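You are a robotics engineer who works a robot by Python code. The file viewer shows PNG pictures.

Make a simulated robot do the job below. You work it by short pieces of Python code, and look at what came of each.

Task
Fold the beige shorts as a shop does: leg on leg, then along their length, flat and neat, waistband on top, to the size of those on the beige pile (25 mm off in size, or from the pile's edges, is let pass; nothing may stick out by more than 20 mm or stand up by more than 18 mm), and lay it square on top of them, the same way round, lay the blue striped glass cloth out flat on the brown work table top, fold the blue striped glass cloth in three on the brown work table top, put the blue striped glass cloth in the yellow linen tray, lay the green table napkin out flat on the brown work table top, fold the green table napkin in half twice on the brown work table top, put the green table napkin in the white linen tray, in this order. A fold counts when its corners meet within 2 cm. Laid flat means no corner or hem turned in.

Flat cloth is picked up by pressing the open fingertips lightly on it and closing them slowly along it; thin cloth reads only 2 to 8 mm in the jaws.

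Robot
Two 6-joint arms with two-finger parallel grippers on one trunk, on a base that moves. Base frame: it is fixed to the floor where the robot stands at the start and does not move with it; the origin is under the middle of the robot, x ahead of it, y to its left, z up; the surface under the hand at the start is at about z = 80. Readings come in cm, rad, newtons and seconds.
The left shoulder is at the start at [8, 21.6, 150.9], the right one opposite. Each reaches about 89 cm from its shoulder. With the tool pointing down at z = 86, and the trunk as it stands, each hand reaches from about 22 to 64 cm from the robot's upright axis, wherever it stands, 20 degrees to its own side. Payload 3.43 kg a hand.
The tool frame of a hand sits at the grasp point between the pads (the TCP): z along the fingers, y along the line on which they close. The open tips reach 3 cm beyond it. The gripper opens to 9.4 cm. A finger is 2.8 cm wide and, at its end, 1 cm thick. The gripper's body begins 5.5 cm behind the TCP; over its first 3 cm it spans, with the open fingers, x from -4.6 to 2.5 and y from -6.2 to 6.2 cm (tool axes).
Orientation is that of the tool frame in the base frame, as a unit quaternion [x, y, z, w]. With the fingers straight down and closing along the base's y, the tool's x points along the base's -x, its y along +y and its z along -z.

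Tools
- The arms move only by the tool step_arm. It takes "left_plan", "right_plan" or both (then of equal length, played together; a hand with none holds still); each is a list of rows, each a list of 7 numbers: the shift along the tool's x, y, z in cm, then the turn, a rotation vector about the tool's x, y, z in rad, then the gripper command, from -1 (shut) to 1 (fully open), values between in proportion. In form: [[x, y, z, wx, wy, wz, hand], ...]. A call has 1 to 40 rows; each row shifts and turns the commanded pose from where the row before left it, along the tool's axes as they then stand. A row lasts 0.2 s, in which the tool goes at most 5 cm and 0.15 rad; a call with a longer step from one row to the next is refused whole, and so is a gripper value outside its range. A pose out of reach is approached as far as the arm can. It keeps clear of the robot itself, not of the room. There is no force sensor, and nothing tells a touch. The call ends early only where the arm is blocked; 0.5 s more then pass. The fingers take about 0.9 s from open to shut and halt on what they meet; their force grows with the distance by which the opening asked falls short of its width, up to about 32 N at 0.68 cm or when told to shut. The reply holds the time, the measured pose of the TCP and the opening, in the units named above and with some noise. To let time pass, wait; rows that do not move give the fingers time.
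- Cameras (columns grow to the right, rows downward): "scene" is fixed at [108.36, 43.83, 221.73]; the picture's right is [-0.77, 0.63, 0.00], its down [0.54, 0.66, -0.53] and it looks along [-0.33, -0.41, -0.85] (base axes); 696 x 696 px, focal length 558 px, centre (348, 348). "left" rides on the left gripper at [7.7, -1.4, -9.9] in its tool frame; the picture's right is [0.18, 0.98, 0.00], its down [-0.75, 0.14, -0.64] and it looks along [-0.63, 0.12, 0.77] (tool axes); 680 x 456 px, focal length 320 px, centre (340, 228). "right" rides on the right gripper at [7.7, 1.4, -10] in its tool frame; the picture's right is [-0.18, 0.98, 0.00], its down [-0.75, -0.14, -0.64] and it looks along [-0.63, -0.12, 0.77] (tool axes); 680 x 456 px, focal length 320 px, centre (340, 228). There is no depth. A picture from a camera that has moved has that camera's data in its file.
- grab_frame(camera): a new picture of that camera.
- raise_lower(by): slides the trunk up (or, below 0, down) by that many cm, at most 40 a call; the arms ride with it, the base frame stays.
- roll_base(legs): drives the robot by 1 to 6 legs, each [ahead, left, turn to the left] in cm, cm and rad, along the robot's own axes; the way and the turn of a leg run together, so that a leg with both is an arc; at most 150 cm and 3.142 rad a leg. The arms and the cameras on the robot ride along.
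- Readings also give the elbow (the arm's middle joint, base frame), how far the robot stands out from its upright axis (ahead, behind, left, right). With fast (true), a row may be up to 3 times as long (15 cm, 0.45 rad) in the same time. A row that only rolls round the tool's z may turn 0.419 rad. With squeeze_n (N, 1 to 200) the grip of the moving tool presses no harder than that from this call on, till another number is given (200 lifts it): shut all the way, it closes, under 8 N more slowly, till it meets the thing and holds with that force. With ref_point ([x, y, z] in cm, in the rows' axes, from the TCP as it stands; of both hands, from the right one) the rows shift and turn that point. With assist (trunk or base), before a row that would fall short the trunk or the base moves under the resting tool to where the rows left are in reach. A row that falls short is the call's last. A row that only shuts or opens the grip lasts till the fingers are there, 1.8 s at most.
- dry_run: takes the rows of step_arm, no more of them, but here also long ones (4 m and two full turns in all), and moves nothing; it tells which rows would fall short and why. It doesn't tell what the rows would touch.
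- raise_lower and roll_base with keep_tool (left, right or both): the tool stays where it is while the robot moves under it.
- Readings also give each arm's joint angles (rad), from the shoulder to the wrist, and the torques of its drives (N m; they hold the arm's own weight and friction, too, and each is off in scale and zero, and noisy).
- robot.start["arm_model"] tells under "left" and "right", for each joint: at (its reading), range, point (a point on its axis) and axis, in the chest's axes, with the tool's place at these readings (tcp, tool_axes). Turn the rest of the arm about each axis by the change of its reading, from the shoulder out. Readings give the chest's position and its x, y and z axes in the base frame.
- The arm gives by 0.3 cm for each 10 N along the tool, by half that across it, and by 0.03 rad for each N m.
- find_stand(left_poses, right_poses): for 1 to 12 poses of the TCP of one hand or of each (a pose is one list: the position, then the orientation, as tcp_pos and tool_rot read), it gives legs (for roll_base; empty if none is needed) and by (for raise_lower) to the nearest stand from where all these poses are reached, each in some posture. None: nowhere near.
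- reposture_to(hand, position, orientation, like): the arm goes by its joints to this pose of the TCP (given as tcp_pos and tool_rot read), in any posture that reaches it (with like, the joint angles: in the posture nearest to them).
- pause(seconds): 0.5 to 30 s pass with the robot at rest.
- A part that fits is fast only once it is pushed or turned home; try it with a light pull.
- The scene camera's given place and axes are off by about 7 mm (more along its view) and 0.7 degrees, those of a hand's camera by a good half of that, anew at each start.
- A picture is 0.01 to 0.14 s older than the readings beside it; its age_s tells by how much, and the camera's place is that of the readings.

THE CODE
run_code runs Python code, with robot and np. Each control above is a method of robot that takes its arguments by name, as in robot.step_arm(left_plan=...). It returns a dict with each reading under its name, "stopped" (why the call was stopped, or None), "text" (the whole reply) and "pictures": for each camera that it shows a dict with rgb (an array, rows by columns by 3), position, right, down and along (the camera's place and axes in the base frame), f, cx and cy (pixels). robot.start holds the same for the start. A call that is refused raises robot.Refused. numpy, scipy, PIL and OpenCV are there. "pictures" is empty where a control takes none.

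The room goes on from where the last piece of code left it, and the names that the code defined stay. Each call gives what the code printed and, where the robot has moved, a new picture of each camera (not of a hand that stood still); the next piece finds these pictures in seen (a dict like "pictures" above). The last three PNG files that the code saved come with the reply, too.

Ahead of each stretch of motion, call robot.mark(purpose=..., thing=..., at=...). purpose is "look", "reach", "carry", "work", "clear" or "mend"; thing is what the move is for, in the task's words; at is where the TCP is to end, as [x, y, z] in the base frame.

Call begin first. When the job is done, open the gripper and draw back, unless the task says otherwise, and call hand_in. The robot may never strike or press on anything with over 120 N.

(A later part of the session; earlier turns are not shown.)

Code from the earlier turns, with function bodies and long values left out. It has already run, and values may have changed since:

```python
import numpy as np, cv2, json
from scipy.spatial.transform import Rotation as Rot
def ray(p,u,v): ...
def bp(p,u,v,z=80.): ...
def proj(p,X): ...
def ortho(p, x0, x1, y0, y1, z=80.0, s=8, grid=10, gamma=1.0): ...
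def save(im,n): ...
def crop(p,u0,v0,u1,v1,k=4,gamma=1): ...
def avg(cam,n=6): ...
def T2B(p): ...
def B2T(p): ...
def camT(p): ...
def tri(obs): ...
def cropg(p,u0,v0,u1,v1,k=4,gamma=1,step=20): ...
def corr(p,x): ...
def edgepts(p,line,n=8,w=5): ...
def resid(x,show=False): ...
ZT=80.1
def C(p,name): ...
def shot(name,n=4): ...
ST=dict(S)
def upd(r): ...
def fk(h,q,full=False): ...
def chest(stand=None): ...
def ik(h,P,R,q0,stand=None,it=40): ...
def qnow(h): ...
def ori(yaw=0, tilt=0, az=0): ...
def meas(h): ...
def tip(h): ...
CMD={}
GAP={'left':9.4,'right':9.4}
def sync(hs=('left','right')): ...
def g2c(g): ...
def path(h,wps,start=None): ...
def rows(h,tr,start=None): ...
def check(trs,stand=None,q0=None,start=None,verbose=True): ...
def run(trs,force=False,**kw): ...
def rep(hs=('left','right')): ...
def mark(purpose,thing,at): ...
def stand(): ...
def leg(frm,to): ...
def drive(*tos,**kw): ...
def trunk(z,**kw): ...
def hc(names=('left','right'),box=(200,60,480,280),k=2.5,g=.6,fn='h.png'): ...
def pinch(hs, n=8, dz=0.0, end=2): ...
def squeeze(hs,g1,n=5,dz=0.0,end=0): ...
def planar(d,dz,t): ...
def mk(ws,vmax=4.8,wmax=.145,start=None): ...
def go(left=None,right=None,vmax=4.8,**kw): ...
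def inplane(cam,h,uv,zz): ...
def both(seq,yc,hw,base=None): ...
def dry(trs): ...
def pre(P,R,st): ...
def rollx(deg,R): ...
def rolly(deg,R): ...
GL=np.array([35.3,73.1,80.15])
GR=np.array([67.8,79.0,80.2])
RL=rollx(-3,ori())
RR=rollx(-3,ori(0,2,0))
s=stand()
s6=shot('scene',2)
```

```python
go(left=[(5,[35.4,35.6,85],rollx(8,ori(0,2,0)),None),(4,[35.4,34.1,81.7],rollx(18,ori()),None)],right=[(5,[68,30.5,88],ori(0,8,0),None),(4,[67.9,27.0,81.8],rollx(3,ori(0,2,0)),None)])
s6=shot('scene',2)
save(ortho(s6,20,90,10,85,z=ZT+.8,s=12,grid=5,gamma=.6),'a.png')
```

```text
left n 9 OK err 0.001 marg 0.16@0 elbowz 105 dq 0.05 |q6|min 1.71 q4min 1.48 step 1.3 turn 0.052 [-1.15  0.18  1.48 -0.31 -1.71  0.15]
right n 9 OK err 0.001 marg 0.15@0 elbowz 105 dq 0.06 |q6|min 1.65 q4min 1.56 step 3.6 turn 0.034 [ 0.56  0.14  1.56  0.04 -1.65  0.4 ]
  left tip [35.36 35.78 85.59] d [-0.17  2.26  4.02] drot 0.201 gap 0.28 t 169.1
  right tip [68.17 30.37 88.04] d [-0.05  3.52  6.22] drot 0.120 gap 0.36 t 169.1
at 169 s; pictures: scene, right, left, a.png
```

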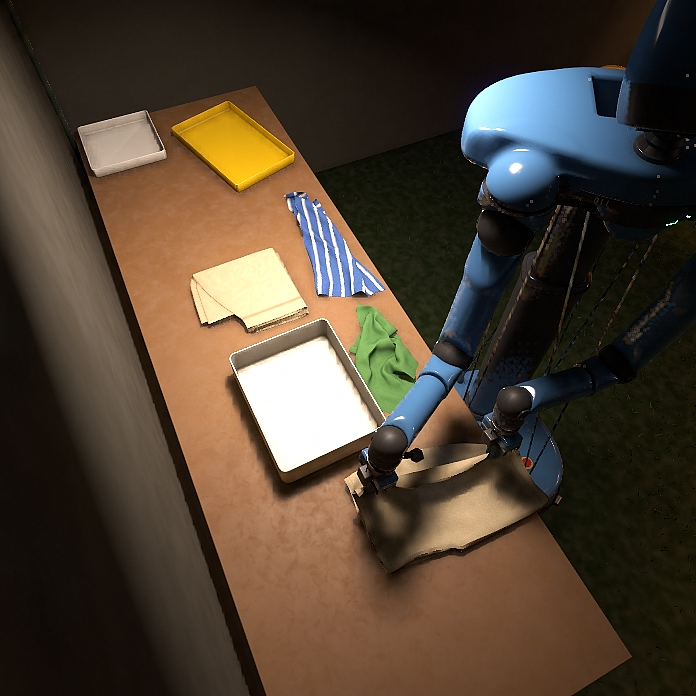

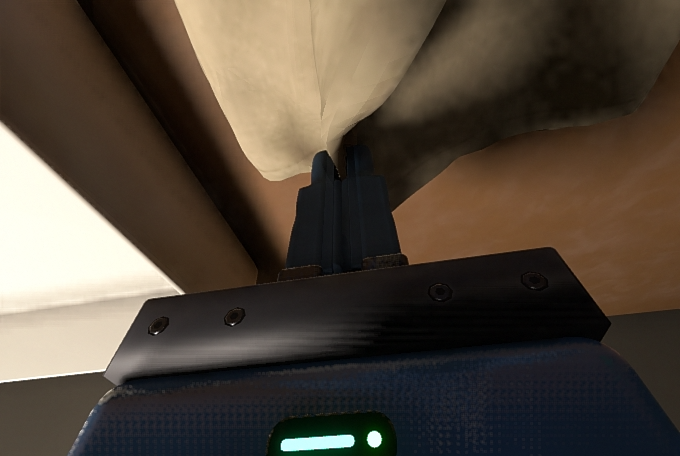

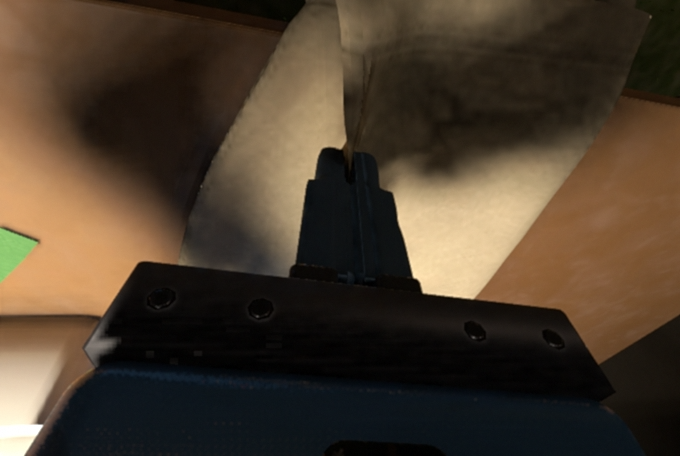

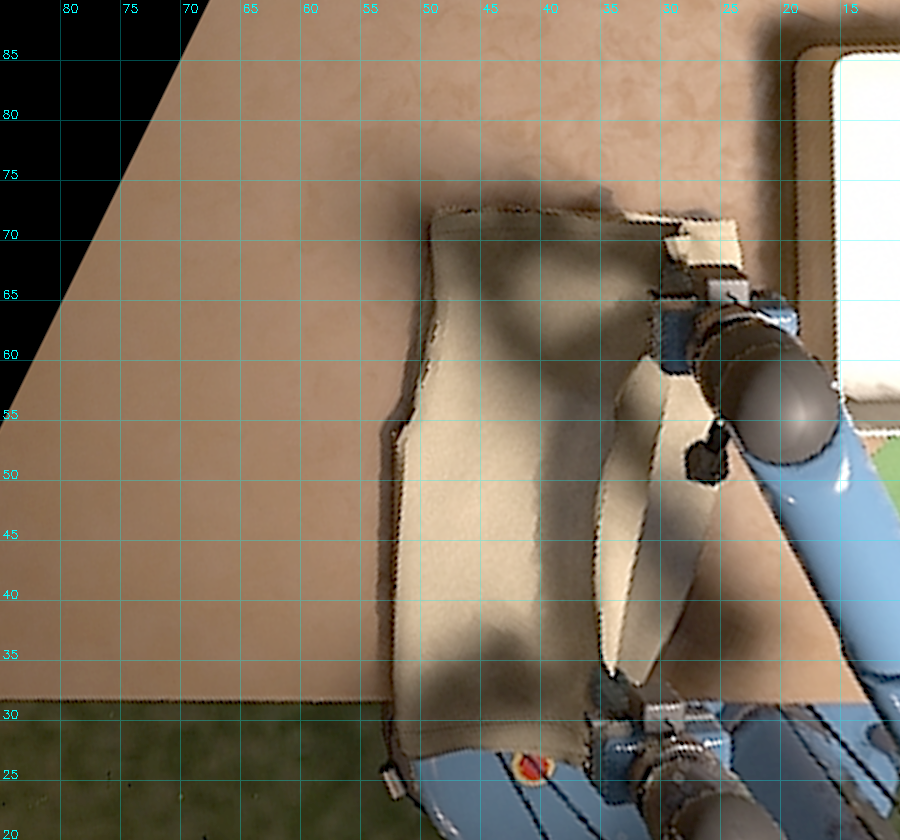

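```python
print(ST['text']);sync()
save(np.hstack([crop(shot('left',2),180,0,520,300,2.2,.6),crop(shot('right',2),160,0,500,300,2.2,.6)]),'a.png')
save(cropg(s6,330,400,570,600,5,.6,40),'b.png')
```

```text
t: 169.1
left_tcp_pos: [42.39, 26.45, 88.57]
left_tool_rot: [0.118, 0.991, 0.056, 0.028]
left_finger_gap: 0.28
left_joint angles: [-0.991, 0.131, 0.0, 1.691, -0.12, -1.78, -0.002]
left_joint torques: [0.91, 8.82, 0.19, 6.82, -0.21, -0.39, -0.01]
left_elbow: [10.44, 32.08, 104.7]
left hand out of reach, approached as far as the arm can: row 5 (row 5: the arm would meet the robot's body; short by 0.8 cm and 0.017 rad)
right_tcp_pos: [72.89, 14.09, 91.01]
right_tool_rot: [0.116, 0.991, -0.008, 0.071]
right_finger_gap: 0.36
right_joint angles: [0.426, 0.164, 0.0, 1.724, -0.073, -1.766, 0.517]
right_joint torques: [-0.14, 13.12, -0.13, 7.55, -0.43, 0.33, 0.19]
right_elbow: [39.97, 5.3, 104.9]
left joints allow a turn about the tool's z of: [2.967, -2.967]
right joints allow a turn about the tool's z of: [2.443, -3.491]
trunk travel left (down, up): [-73.3, 10.7]
robot x, y, heading: [10.53, 13.69, 0.729]
stands out: [51.8, 38.7, 36.4, 45.0]
chest position: [10.72, 13.36, 140.16]
chest axes: [[0.7453, 0.6667, -0.0003], [-0.6667, 0.7453, 0.0], [0.0003, 0.0002, 1.0]]
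at 169 s; pictures: a.png, b.png
```

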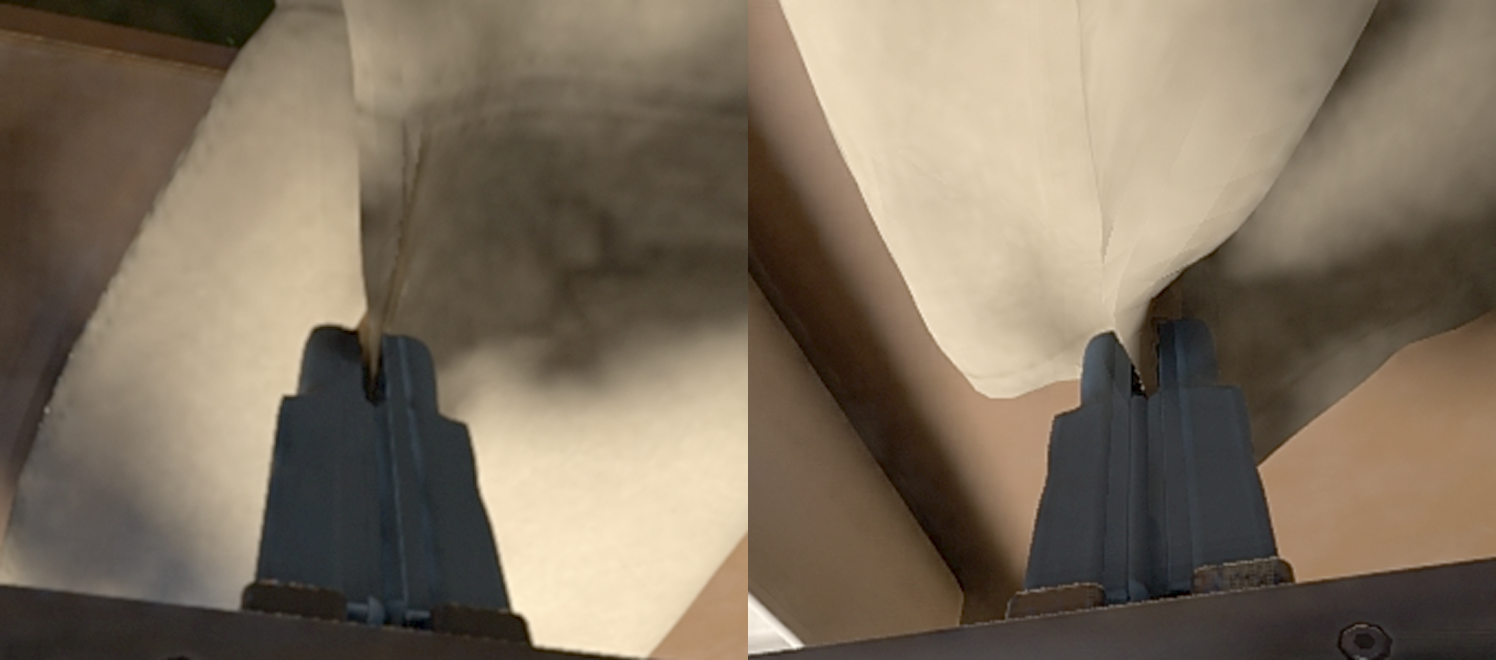

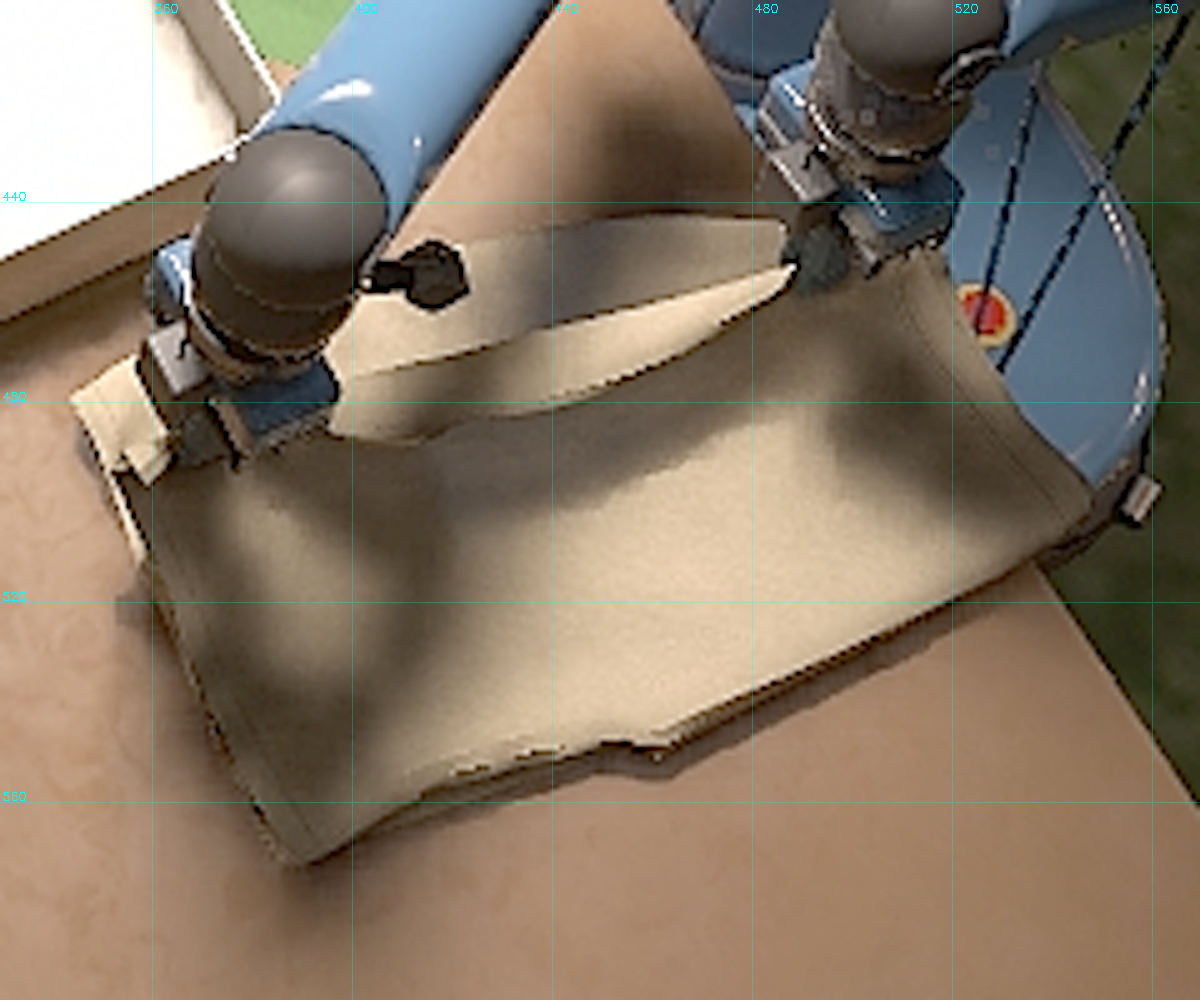

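```python
def run(trs,force=False,**kw):
    if not check(trs) and not force: raise Exception('not reachable')
    n=len(next(iter(trs.values())));assert all(len(t)==n for t in trs.values())
    if n<=40:
        d=robot.dry_run(**{h+'_plan':rows(h,tr) for h,tr in trs.items()})['text']
        if 'every row is in reach' not in d and not force: print(d);raise Exception('dry run')
    for i in range(0,n,40):
        r=upd(robot.step_arm(**{h+'_plan':rows(h,tr[i:i+40]) for h,tr in trs.items()},**kw))
        for h,tr in trs.items():
            P,R,G=tr[i:i+40][-1];CMD[h]=(P,R);GAP[h]=G
        if r['stopped'] or 'out of reach' in r['text']:
            print('STOPPED',r['stopped'],r['text']);sync(trs.keys());rep();raise Exception('stopped')
    rep(trs.keys());return r
go(left=[(5,[35.4,34.1,81.7],rollx(2,ori(0,-5,0)),None)],right=[(5,[67.9,27.0,81.8],rollx(3,ori(0,2,0)),None)])
s6=shot('scene',2)
save(ortho(s6,20,90,10,85,z=ZT+.8,s=12,grid=5,gamma=.6),'a.png')
```

```text
left n 5 OK err 0.001 marg 0.22@0 elbowz 105 dq 0.06 |q6|min 1.76 q4min 1.46 step 1.2 turn 0.038 [-0.98  0.21  1.46 -0.03 -1.76  0.02]
right n 5 OK err 0.001 marg 0.26@0 elbowz 105 dq 0.05 |q6|min 1.65 q4min 1.56 step 2.1 turn 0.030 [ 0.55  0.14  1.56  0.03 -1.65  0.41]
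  left tip [35.43 34.13 81.8 ] d [0.03 0.04 0.1 ] drot 0.004 gap 0.28 t 170.7
  right tip [67.77 26.89 81.98] d [-0.13 -0.11  0.18] drot 0.004 gap 0.36 t 170.7
at 171 s; pictures: scene, right, left, a.png
```

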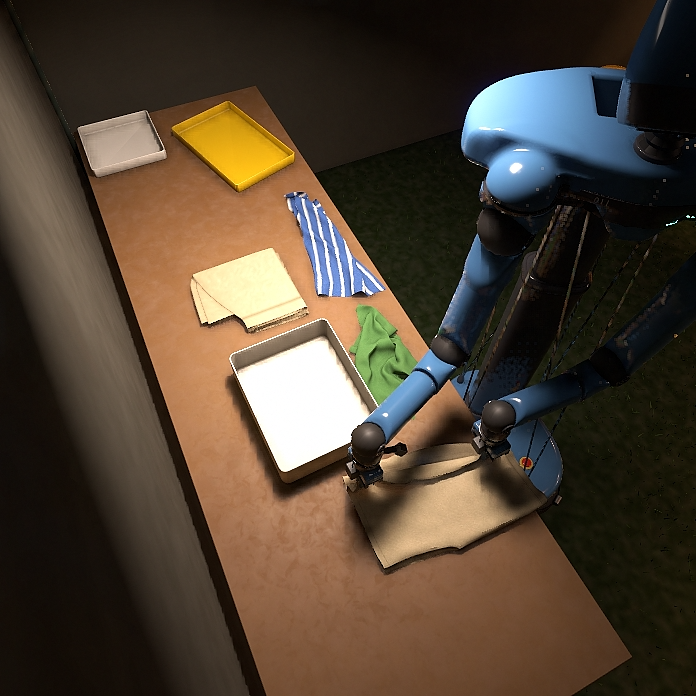

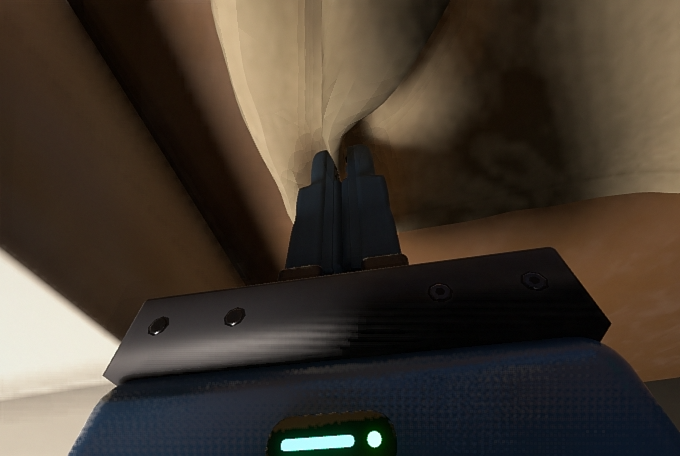

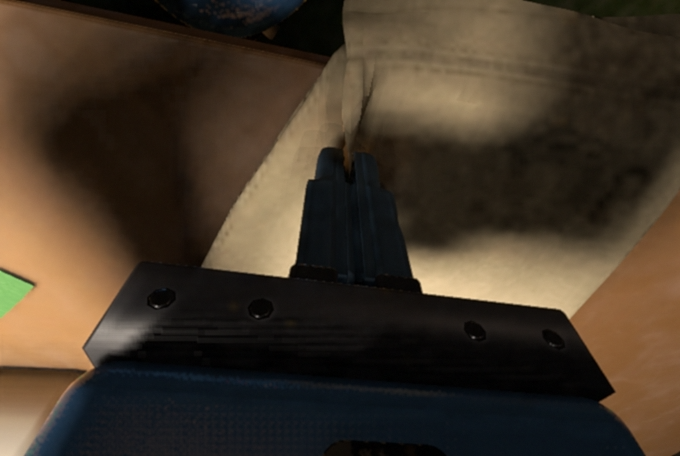

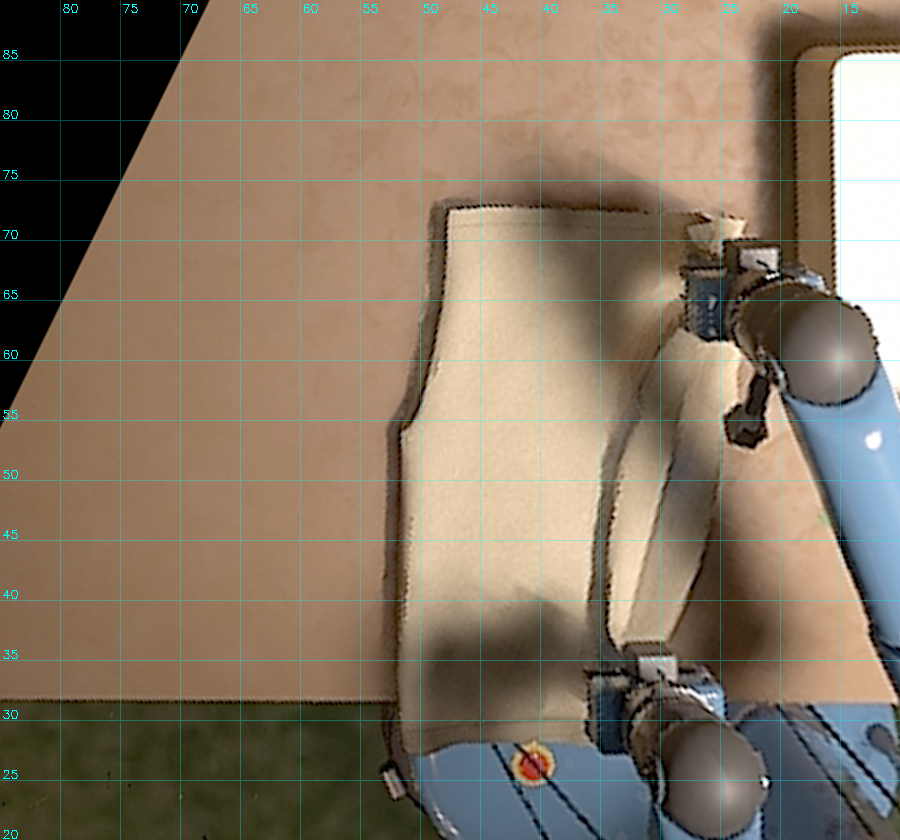

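```python
mark('clear','beige shorts',[35.4,36,95])
go(left=[(3,[35.4,34.1,82.2],None,4.5),(5,[35.6,36,92],rollx(0,ori(0,3,0)),None)],right=[(3,[67.9,26.8,82.4],None,4.5),(5,[67,26.5,93],ori(0,8,0),None)])
s6=shot('scene',3)
save(ortho(s6,20,90,10,85,z=ZT+.8,s=12,grid=5,gamma=.6),'a.png')
```

```text
left n 8 OK err 0.001 marg 0.04@7 elbowz 105 dq 0.10 |q6|min 1.76 q4min 1.46 step 2.9 turn 0.036 [-0.92  0.17  1.84  0.   -1.96 -0.04]
right n 8 OK err 0.001 marg 0.08@7 elbowz 105 dq 0.10 |q6|min 1.65 q4min 1.56 step 3.1 turn 0.029 [ 0.5   0.13  1.93 -0.07 -1.93  0.43]
  left tip [35.59 35.84 92.2 ] d [-0.   -0.16  0.2 ] drot 0.005 gap 4.5 t 173.7
  right tip [66.95 26.24 92.92] d [-0.03 -0.28 -0.08] drot 0.011 gap 4.49 t 173.7
at 174 s; pictures: scene, right, left, a.png
```

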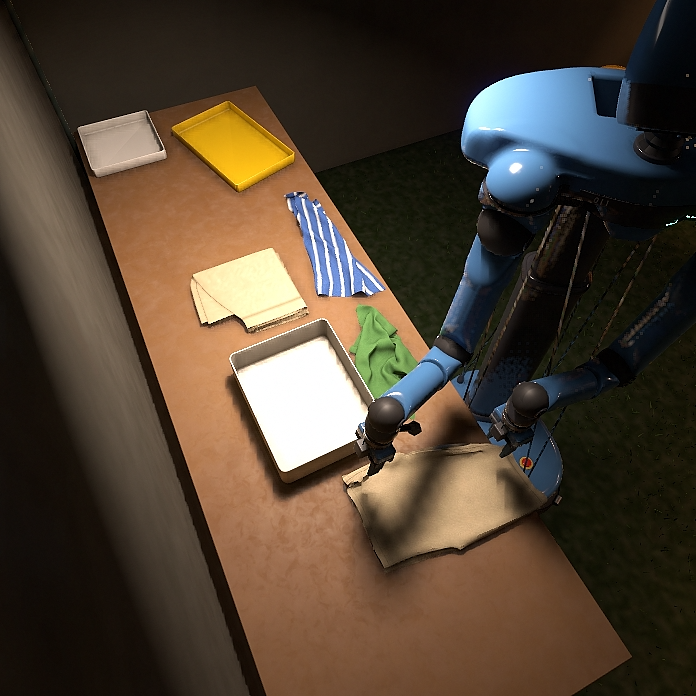

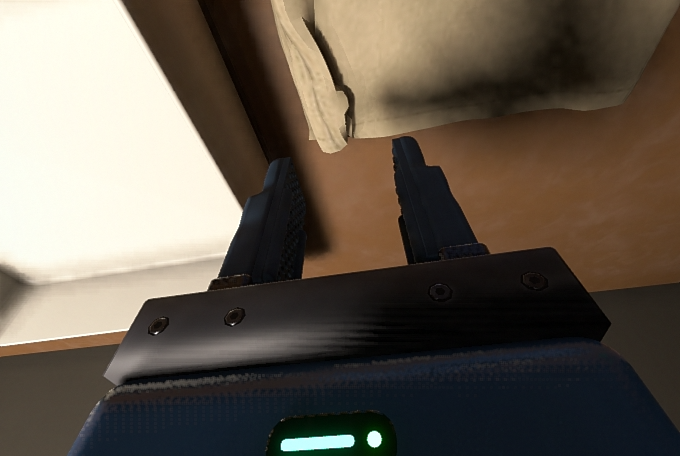

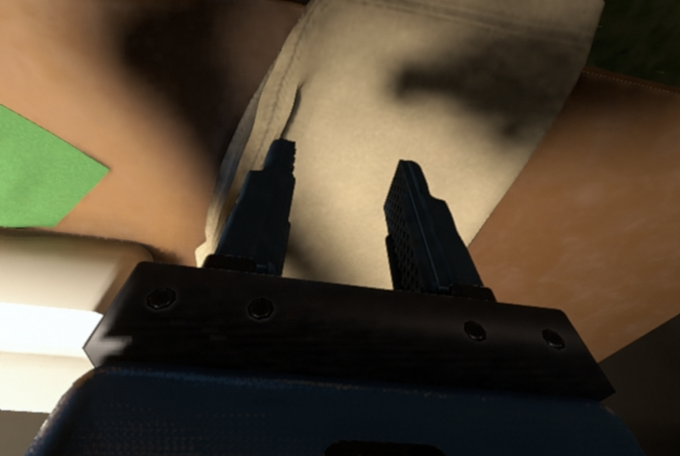

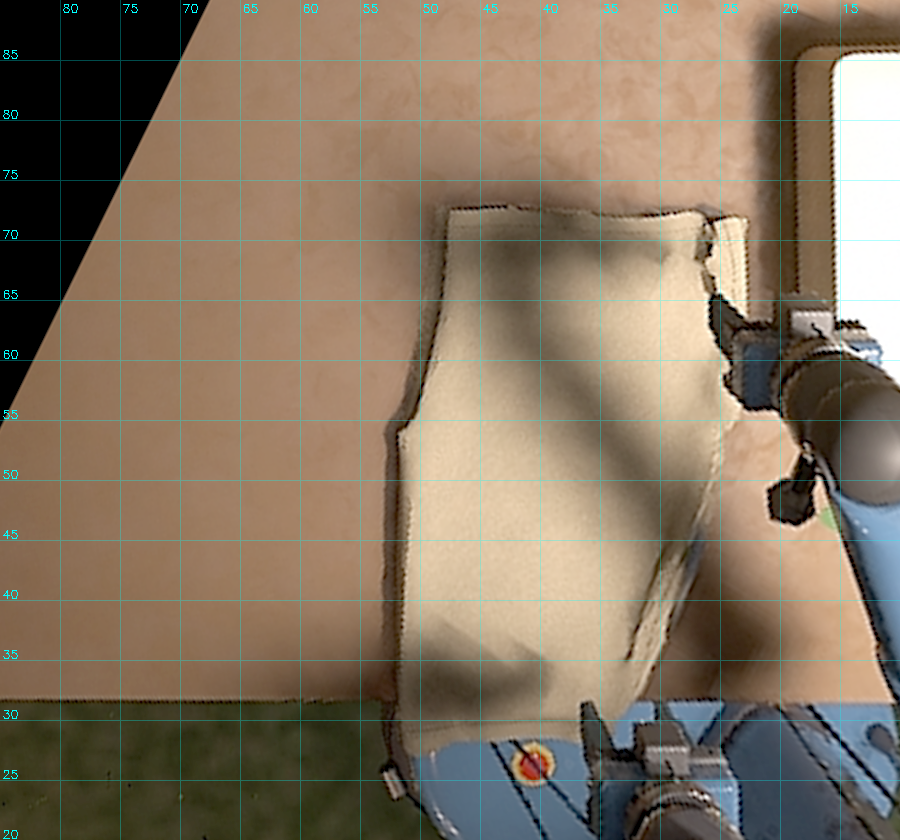

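```python
r6=shot('right',8);l6=shot('left',6)
save(cropg(r6,240,0,420,180,5.5,.9,20),'a.png')
save(cropg(l6,170,0,370,280,4,.9,20),'b.png')
save(cropg(shot('scene',8),335,425,565,585,6,.8,40),'c.png')
```

```text
at 174 s; pictures: a.png, b.png, c.png
```

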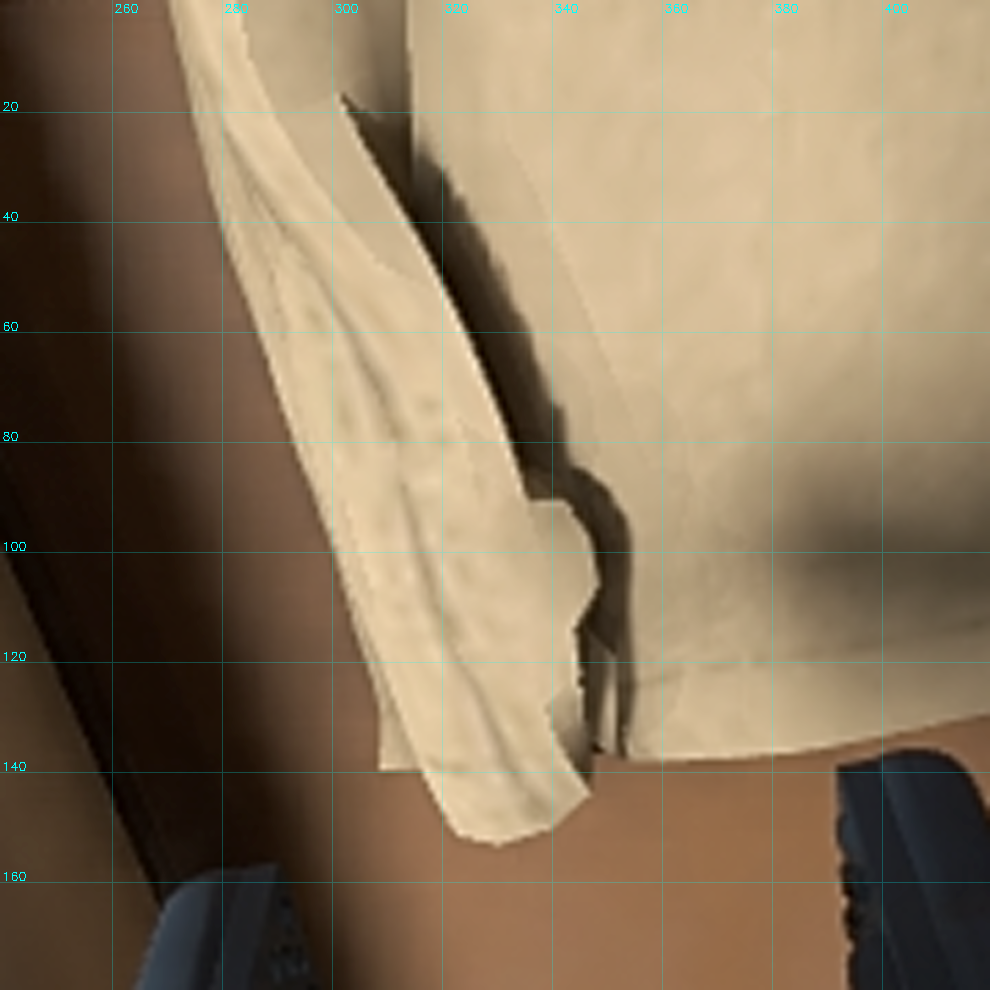

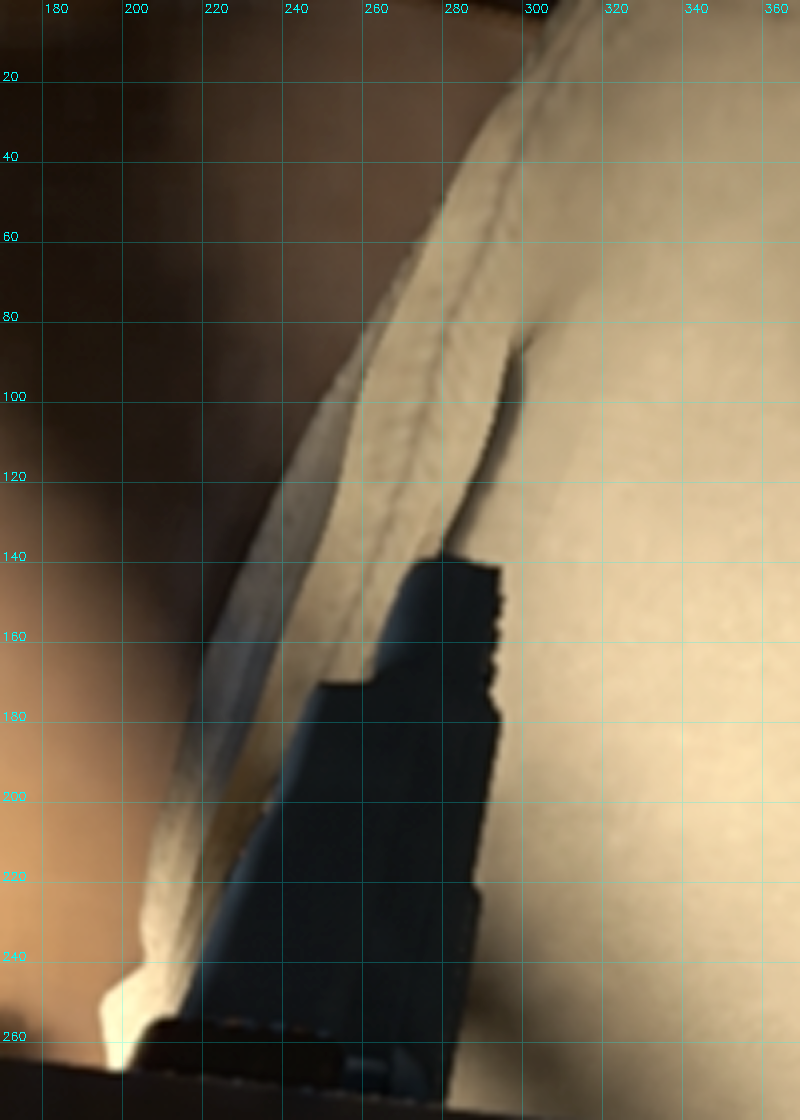

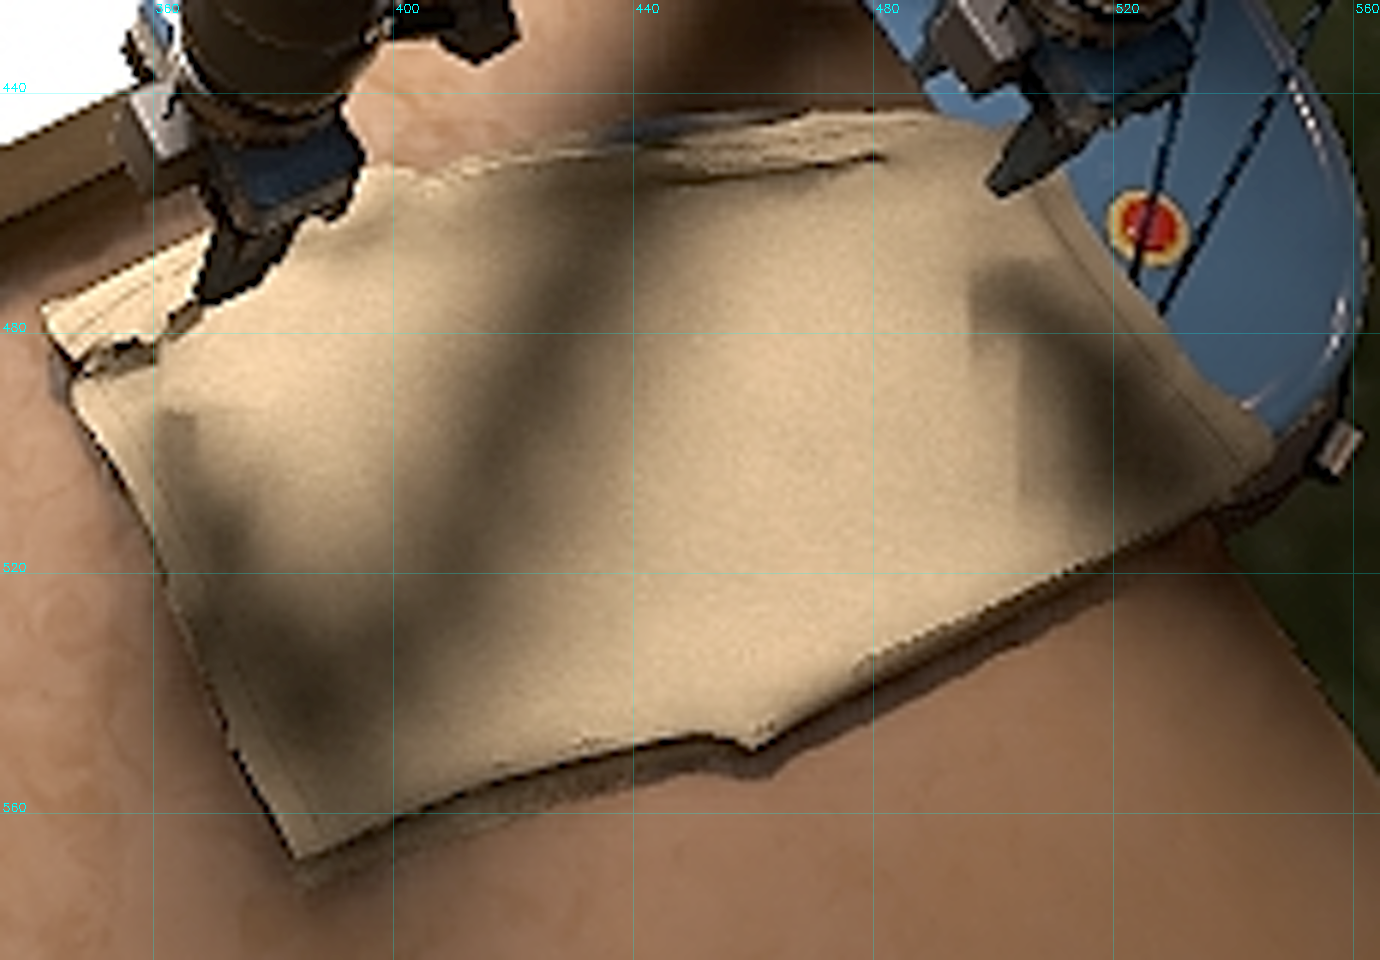

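```python
s6=shot('scene',6)
print('ridge end',tri([(r6,347,144),(s6,346.5,485)]))
print('ridge mid',tri([(r6,341,91),(s6,358,481.5)]))
print('outer',tri([(r6,328,153),(s6,341.5,477)]))
print('inner hem corner',tri([(r6,621,105),(s6,384,567)]))
print('near pleat end',tri([(l6,299,86),(s6,481,450.5)]))
print(bp(r6,309,139,80.4))
save(np.hstack([ortho(l6,28,52,22,44,z=81.3,s=28,grid=2,gamma=.8),ortho(r6,54,78,18,40,z=81.5,s=28,grid=2,gamma=.8)]),'a.png')
```

```text
ridge end (array([71.87, 25.98, 82.16]), array([0.02, 0.02]))
ridge mid (array([68.41, 26.02, 80.23]), array([0.18, 0.18]))
outer (array([72.15, 24.05, 82.73]), array([0.33, 0.33]))
inner hem corner (array([72.67, 47.4 , 81.84]), array([0.17, 0.17]))
near pleat end (array([35.5 , 32.88, 81.69]), array([0.04, 0.04]))
[71.86708804 22.73483289 80.4       ]
at 174 s; pictures: a.png
```

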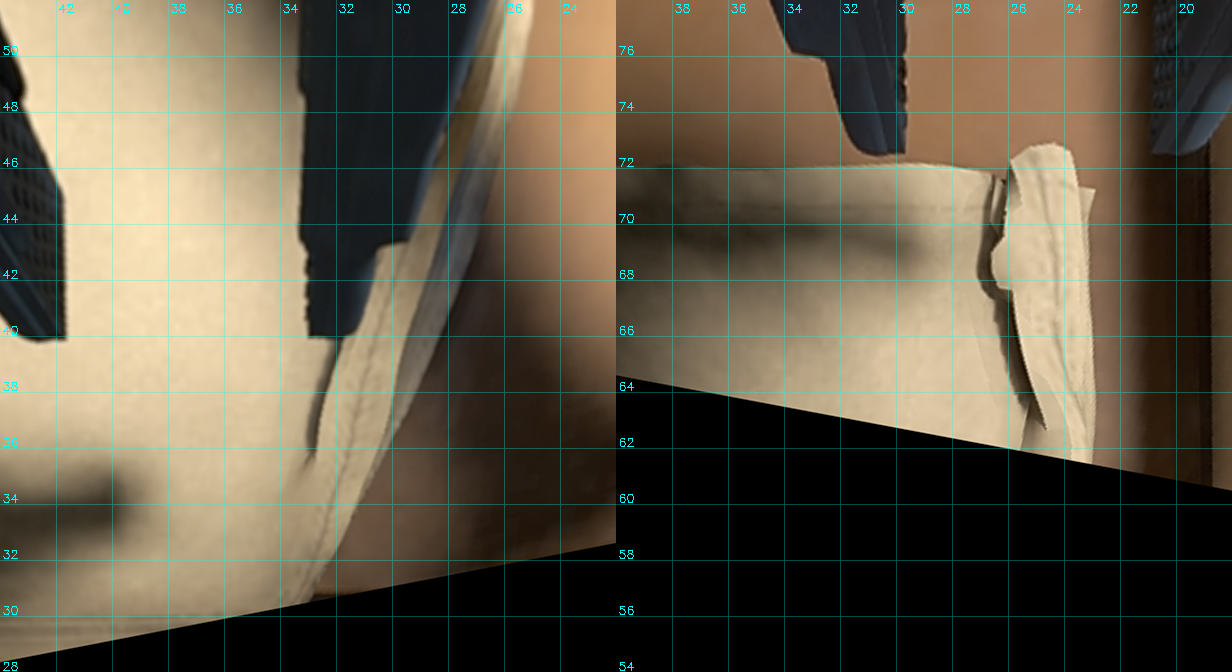

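```python
sync()
mark('work','beige shorts (smooth the pleat at the hem)',[68.5,22,84])
Rs=rollx(-14,ori(0,2,0))
go(right=[(5,[68.6,30.5,83],Rs,0),(2,[68.6,28.3,81.25],None,None),(6,[68.6,22.2,81.3],None,None),(4,[67,24,91],ori(0,8,0),None)])
r6=shot('right',4);s6=shot('scene',4)
save(np.hstack([cropg(r6,220,0,420,180,4,.9,20),cropg(s6,330,430,420,520,8,.8,20)]),'a.png')
```

```text
right n 17 OK err 0.001 marg 0.08@0 elbowz 104 dq 0.16 |q6|min 1.72 q4min 1.33 step 3.4 turn 0.079 [ 0.56  0.08  1.92 -0.06 -1.87  0.38]
  right tip [67.06 24.26 91.13] d [0.06 0.26 0.13] drot 0.007 gap 0.02 t 177.6
at 178 s; pictures: scene, right, a.png
```

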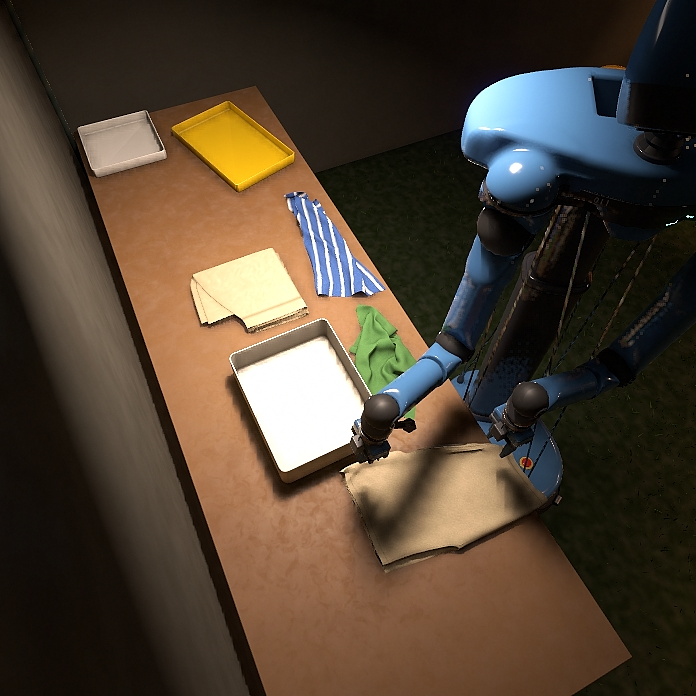

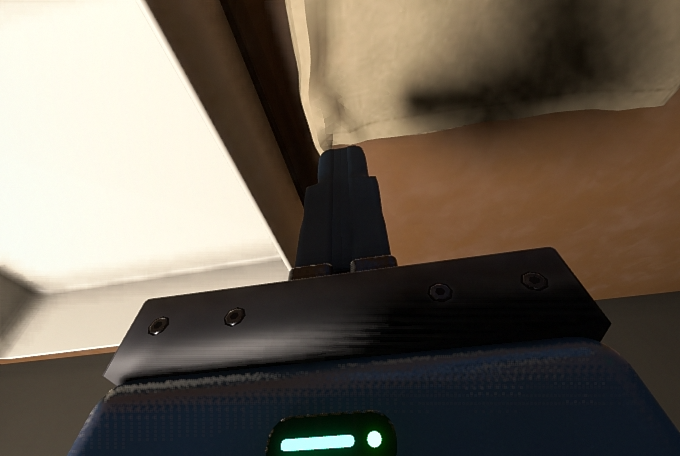

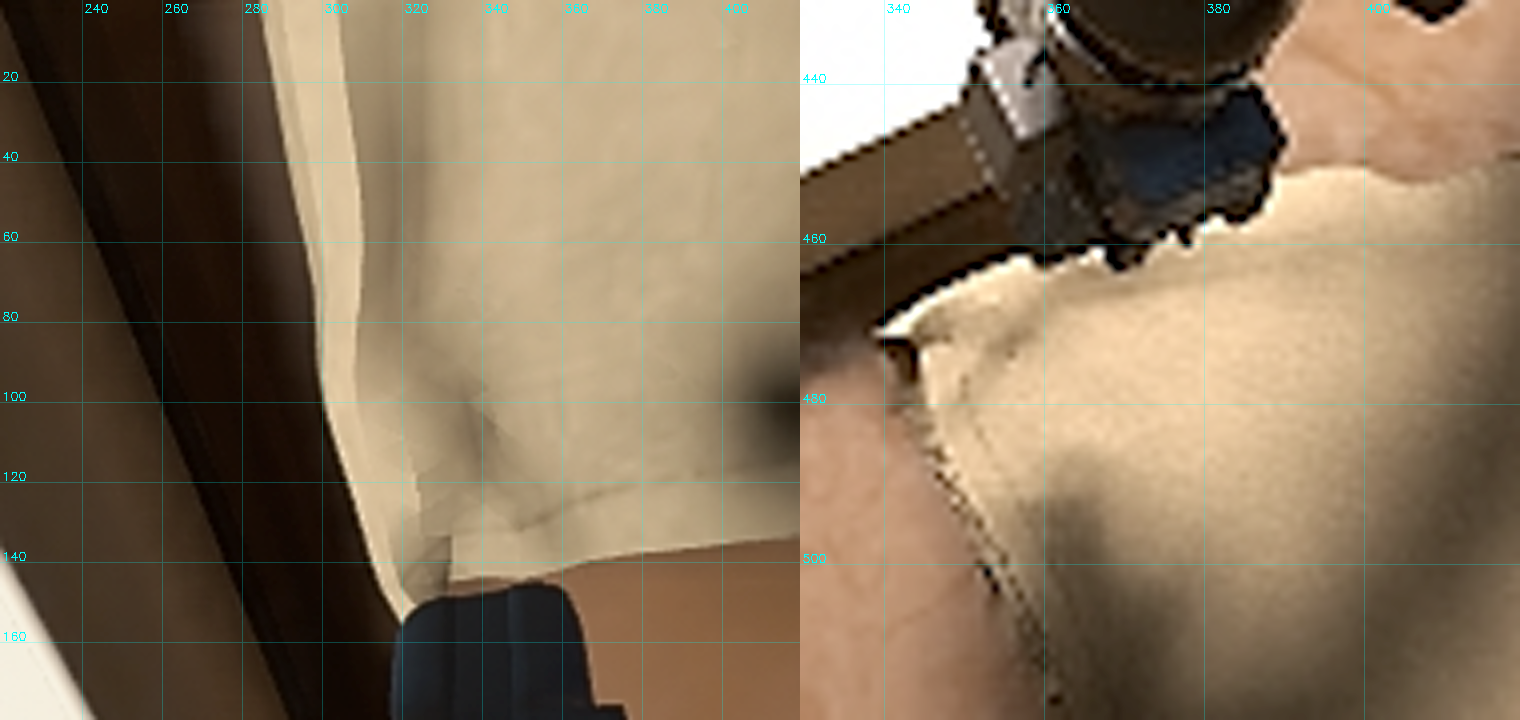

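```python
def segd(a,b,c,d):
    t=np.linspace(0,1,12)[:,None];P=a+(b-a)*t;Q=c+(d-c)*t
    return np.linalg.norm(P[:,None]-Q[None],axis=2).min()
def caps(h,q,st):
    c,Rc=chest(st);p,R,pts,ax=fk(h,q,True);W=lambda v:Rc@v+c
    sh,el,wr=W(pts[1]),W(pts[2]),W(pts[4]);p=W(p);R=Rc@R;f0=W(pts[3]-ax[3]*0)
    return [(sh,el,5),(el,wr,4.3),(wr,p-R[:,2]*12,4.8),(p+R@[-1,-3.5,-8],p+R@[-1,3.5,-8],3.6),(p+R@[4,0,-14],p+R@[8,0,-11],2)]
def evalpose(st,TL,RL,TR,RR,q0=None):
    s_=(st[0],st[1],np.radians(st[2]),st[3]);out={};cs={}
    for h,T,R in(('left',TL,RL),('right',TR,RR)):
        best=None
        for g in ([q0[h]] if q0 else [[0,.4,1.5,0,-1.5,a] for a in(-1.5,1.5)]+[[0,.4,1.5,b,-1.2,0] for b in(-1.2,1.2)]):
            q,e,m,el=ik(h,np.array(T,float)-3*R[:,2],R,g,s_)
            sc=min(m,q[2]-.35)-100*e
            if best is None or sc>best[0]: best=(sc,q)
        out[h]=best;cs[h]=caps(h,best[1],s_)
    cl=min(segd(a,b,c,d)-r1-r2 for a,b,r1 in cs['left'] for c,d,r2 in cs['right'])
    return out,cl
def pileR(p):
    return Rot.from_euler('z',90,degrees=True).as_matrix()@ori(-90,p,0),Rot.from_euler('z',90,degrees=True).as_matrix()@ori(90,p,0)
for st,keys in(((10,-80,42,142),[(-32,131,65),(-46,122,55),(-56,106,28),(-52,101,20)]),((10,-76,38,142),[(-32,131,65),(-46,122,55),(-56,106,28),(-52,101,20)]),((10,-84,42,146),[(-32,131,65),(-46,122,55),(-56,106,28),(-52,101,20)]),((10,-66,38,138),[(-42,99,20),(-34,85,0)]),((10,-62,38,138),[(-42,99,20),(-34,85,0)])):
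    print(st)
    for Y,z,p in keys:
        RL,RR=pileR(p);o,cl=evalpose(st,[60.7,Y,z],RL,[74.4,Y,z],RR)
        print('  ',Y,z,p,'L %.2f'%o['left'][0],o['left'][1].round(1),'R %.2f'%o['right'][0],o['right'][1].round(1),'clear %.1f'%cl)
```

```text
(10, -80, 42, 142)
   -32 131 65 L 0.24 [-0.6  1.   1.3 -1.2 -1.8 -0.6] R 0.61 [ 0.   0.9  1.3  0.8 -1.4 -2.2] clear 1.5
   -46 122 55 L 0.05 [-0.8  0.9  1.2 -1.1 -2.  -0.4] R 0.33 [ 0.2  0.7  1.7  0.8 -1.7 -2.2] clear 0.9
   -56 106 28 L 0.07 [-0.9  0.8  1.1 -0.5 -1.9 -0. ] R 0.14 [ 0.2  0.5  1.6  0.4 -1.9 -2.5] clear -1.0
   -52 101 20 L 0.18 [-0.8  0.8  1.1 -0.4 -1.8 -0.1] R 0.24 [ 0.1  0.6  1.4  0.3 -1.8 -2.4] clear -0.6
(10, -76, 38, 142)
   -32 131 65 L 0.17 [-0.6  0.9  1.4 -1.2 -1.8 -0.7] R 0.56 [ 0.   0.9  1.4  0.8 -1.4 -2.2] clear 1.4
   -46 122 55 L -0.02 [-0.9  0.9  1.3 -1.1 -2.  -0.4] R 0.29 [ 0.2  0.7  1.7  0.8 -1.7 -2.3] clear 0.7
   -56 106 28 L 0.01 [-0.9  0.8  1.2 -0.5 -2.   0. ] R 0.11 [ 0.2  0.5  1.6  0.5 -1.9 -2.5] clear -1.4
   -52 101 20 L 0.12 [-0.8  0.7  1.2 -0.4 -1.9 -0. ] R 0.21 [ 0.1  0.6  1.4  0.3 -1.8 -2.5] clear -1.1
(10, -84, 42, 146)
   -32 131 65 L 0.33 [-0.6  0.9  1.2 -1.1 -1.7 -0.6] R 0.71 [-0.   0.9  1.2  0.8 -1.3 -2.3] clear 1.2
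   -46 122 55 L 0.14 [-0.8  0.8  1.2 -1.  -1.9 -0.4] R 0.46 [ 0.1  0.7  1.5  0.7 -1.5 -2.3] clear 0.4
   -56 106 28 L 0.18 [-0.8  0.8  1.1 -0.5 -1.8 -0.1] R 0.29 [ 0.2  0.5  1.5  0.4 -1.7 -2.5] clear -0.9
   -52 101 20 L 0.31 [-0.7  0.7  1.  -0.4 -1.7 -0.1] R 0.41 [ 0.1  0.6  1.2  0.3 -1.6 -2.4] clear -0.5
(10, -66, 38, 138)
   -42 99 20 L 0.07 [-0.8  0.7  1.2 -0.4 -1.9 -0. ] R 0.16 [ 0.1  0.6  1.5  0.3 -1.8 -2.5] clear -0.9
   -34 85 0 L 0.44 [-0.5  0.7  0.8  0.  -1.5 -0.2] R -4.61 [-0.1  0.9  0.4 -0.  -1.4 -2.4] clear 1.1
(10, -62, 38, 138)
   -42 99 20 L 0.06 [-0.8  0.7  1.2 -0.4 -1.9  0. ] R 0.10 [ 0.2  0.5  1.6  0.3 -1.9 -2.5] clear -1.5
   -34 85 0 L 0.45 [-0.6  0.7  0.8  0.  -1.5 -0.1] R 0.27 [-0.1  0.8  0.6 -0.  -1.4 -2.4] clear 0.4
at 178 s; pictures: none, as the robot has not moved
```

```python
for st,keys in(((10,-80,42,144),[(-32,131,55,70),(-46,122,42,62),(-56,106,15,40),(-52,101,8,32)]),((10,-66,42,138),[(-42,99,8,32),(-34,85,-8,14)])):
    for Y,z,p,p2 in keys:
        RL=pileR(p)[0];RR=pileR(p2)[1];o,cl=evalpose(st,[60.7,Y,z],RL,[74.4,Y,z],RR)
        print('  ',Y,z,p,'L %.2f'%o['left'][0],o['left'][1].round(1),'R %.2f'%o['right'][0],o['right'][1].round(1),'clear %.1f'%cl)
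def sim(ws,st,start,q0):
    s_=(st[0],st[1],np.radians(st[2]),st[3]);trs=mk(ws,start=start);ok=check(trs,s_,q0,start)
    return {h:t[-1] for h,t in trs.items()},dict(check.q)
def at(T,R,g): return (np.array(T,float)-3*R[:,2],R,g)
for st in((-22,42,0,140),(-24,42,0,130)):
    print(st)
    start={'left':at([22,50,96],ori(-90,40,0),9),'right':at([22,34.5,96],ori(90,40,0),9)}
    o,cl=evalpose(st,[22,50,96],ori(-90,40,0),[22,34.5,96],ori(90,40,0));q0={h:o[h][1] for h in o};print(q0,cl)
    e,q=sim({'left':[(10,[23,49,81],ori(-90,90,0),None),(4,[30.5,49,80],None,None)],'right':[(10,[23,35.3,81],ori(90,90,0),None),(4,[30.5,35.3,80],None,None)]},st,start,q0)
    e,q=sim({'left':[(8,[34,49,100],ori(-90,70,0),None),(10,[46,49,132],ori(-90,60,0),None)],'right':[(8,[34,35.3,100],ori(90,70,0),None),(10,[46,35.3,132],ori(90,60,0),None)]},st,e,q)
```

```text
-32 131 55 L 0.15 [-0.6  1.   1.2 -1.  -1.9 -0.6] R 0.71 [ 0.   0.9  1.4  0.8 -1.3 -2.3] clear 4.5
   -46 122 42 L -0.03 [-0.8  0.9  1.3 -0.8 -2.  -0.4] R 0.47 [ 0.2  0.6  1.7  0.9 -1.5 -2.3] clear 4.5
   -56 106 15 L 0.08 [-0.8  0.8  1.1 -0.3 -1.9 -0. ] R 0.31 [ 0.3  0.4  1.6  0.6 -1.7 -2.5] clear 4.5
   -52 101 8 L 0.20 [-0.7  0.8  1.1 -0.1 -1.8 -0.1] R 0.40 [ 0.2  0.5  1.4  0.5 -1.6 -2.5] clear 4.5
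   -42 99 8 L 0.09 [-0.7  0.8  1.1 -0.1 -1.9 -0. ] R 0.25 [ 0.3  0.5  1.6  0.5 -1.8 -2.5] clear 4.5
   -34 85 -8 L 0.15 [-0.5  0.9  0.5  0.1 -1.4 -0.3] R 0.50 [ 0.   0.7  0.9  0.2 -1.4 -2.5] clear 4.5
(-22, 42, 0, 140)
{'left': array([-0.57519528, -0.25147254,  2.25630927, -0.36222871, -1.40316103,
       -1.04662153]), 'right': array([-0.59210706, -0.24335625,  2.24950286, -0.37203874, -1.40999341,
       -1.03248812])} 5.895606102154852
left n 14 OK err 0.001 marg 0.32@0 elbowz 104 dq 0.31 |q6|min 0.76 q4min 0.83 step 2.6 turn 0.108 [-0.61  0.02  0.83 -2.33 -0.91  1.  ]
right n 14 OK err 0.001 marg 0.33@0 elbowz 104 dq 0.30 |q6|min 0.78 q4min 0.82 step 2.6 turn 0.108 [-0.62  0.02  0.82 -2.32 -0.91  0.99]
left n 18 OK err 0.001 marg 0.27@17 elbowz 104 dq 0.35 |q6|min 0.55 q4min 0.93 step 4.6 turn 0.052 [-0.35  0.74  2.03 -0.31 -1.73 -1.44]
right n 18 OK err 0.001 marg 0.27@17 elbowz 104 dq 0.34 |q6|min 0.56 q4min 0.92 step 4.6 turn 0.052 [-0.36  0.74  2.02 -0.31 -1.73 -1.44]
(-24, 42, 0, 130)
{'left': array([-0.53424432, -0.04741213,  2.42413363, -0.33829663, -1.74160309,
       -1.20494599]), 'right': array([-0.55059246, -0.04061234,  2.41669761, -0.34853903, -1.74489841,
       -1.19389787])} 5.894690432575364
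left n 14 OK err 0.001 marg 0.14@0 elbowz 94 dq 0.29 |q6|min 0.64 q4min 1.39 step 2.6 turn 0.108 [-0.56 -0.15  1.39 -2.04 -0.64  0.56]
right n 14 OK err 0.001 marg 0.15@0 elbowz 94 dq 0.28 |q6|min 0.65 q4min 1.39 step 2.6 turn 0.108 [-0.57 -0.14  1.39 -2.03 -0.65  0.55]
left n 18 OK err 0.001 marg 0.15@17 elbowz 94 dq 0.32 |q6|min 0.55 q4min 1.45 step 4.6 turn 0.052 [-0.34  1.01  1.88 -0.3  -1.86 -1.49]
right n 18 OK err 0.001 marg 0.15@17 elbowz 94 dq 0.31 |q6|min 0.55 q4min 1.44 step 4.6 turn 0.052 [-0.34  1.01  1.88 -0.31 -1.85 -1.48]
at 178 s; pictures: none, as the robot has not moved
```

```python
sync()
st2=(-22,42,0,140)
mark('reach','beige shorts (waistband, all four layers)',[27,42,80])
PL,RL=pre([22,50,96],ori(-90,40,0),st2);PR,RR=pre([22,34.5,96],ori(90,40,0),st2)
go(left=[(18,PL,RL,9)],right=[(6,[63,29,95],ori(45,18,20),3),(12,PR,RR,9)])
drive(st2[:3])
go(left=[(10,[22.5,49,80.5],ori(-90,90,0),None)],right=[(10,[22.5,35.3,80.5],ori(90,90,0),None)])
l6=shot('left',3);r6=shot('right',3);s6=shot('scene',4)
save(ortho(s6,20,80,10,65,z=81.2,s=16,grid=5,gamma=.6),'a.png')
save(np.hstack([crop(l6,140,0,540,280,2,.6),crop(r6,140,0,540,280,2,.6)]),'b.png')
```

```text
left n 21 OK err 0.001 marg 0.04@0 elbowz 104 dq 0.07 |q6|min 1.40 q4min 1.85 step 1.6 turn 0.054 [-0.58 -0.25  2.26 -0.36 -1.4  -1.05]
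right n 21 OK err 0.001 marg 0.14@0 elbowz 104 dq 0.11 |q6|min 1.41 q4min 1.94 step 2.9 turn 0.144 [-0.59 -0.24  2.25 -0.37 -1.41 -1.03]
  left tip [26.1  56.28 96.11] d [ 0.05  0.2  -0.06] drot 0.008 gap 8.99 t 182.4
  right tip [38.7 47.1 96. ] d [-0.05 -0.07 -0.16] drot 0.007 gap 9.01 t 182.4
drive [[-14.32, 38.57, -0.96]] stopped None stand [-22.6  42.5] 0.4 deg z 140.1 dt 3.1
left n 10 OK err 0.001 marg 0.32@0 elbowz 104 dq 0.32 |q6|min 0.75 q4min 1.02 step 2.6 turn 0.108 [-0.84 -0.15  1.02 -2.1  -1.03  0.84]
right n 10 OK err 0.001 marg 0.33@0 elbowz 104 dq 0.32 |q6|min 0.76 q4min 1.04 step 2.6 turn 0.108 [-0.81 -0.16  1.04 -2.11 -1.02  0.86]
  left tip [22.54 48.8  80.59] d [ 0.04 -0.2   0.09] drot 0.003 gap 8.99 t 188.0
  right tip [22.63 35.17 80.43] d [ 0.13 -0.14 -0.08] drot 0.004 gap 9.01 t 188.0
at 188 s; pictures: scene, right, left, a.png, b.png
```

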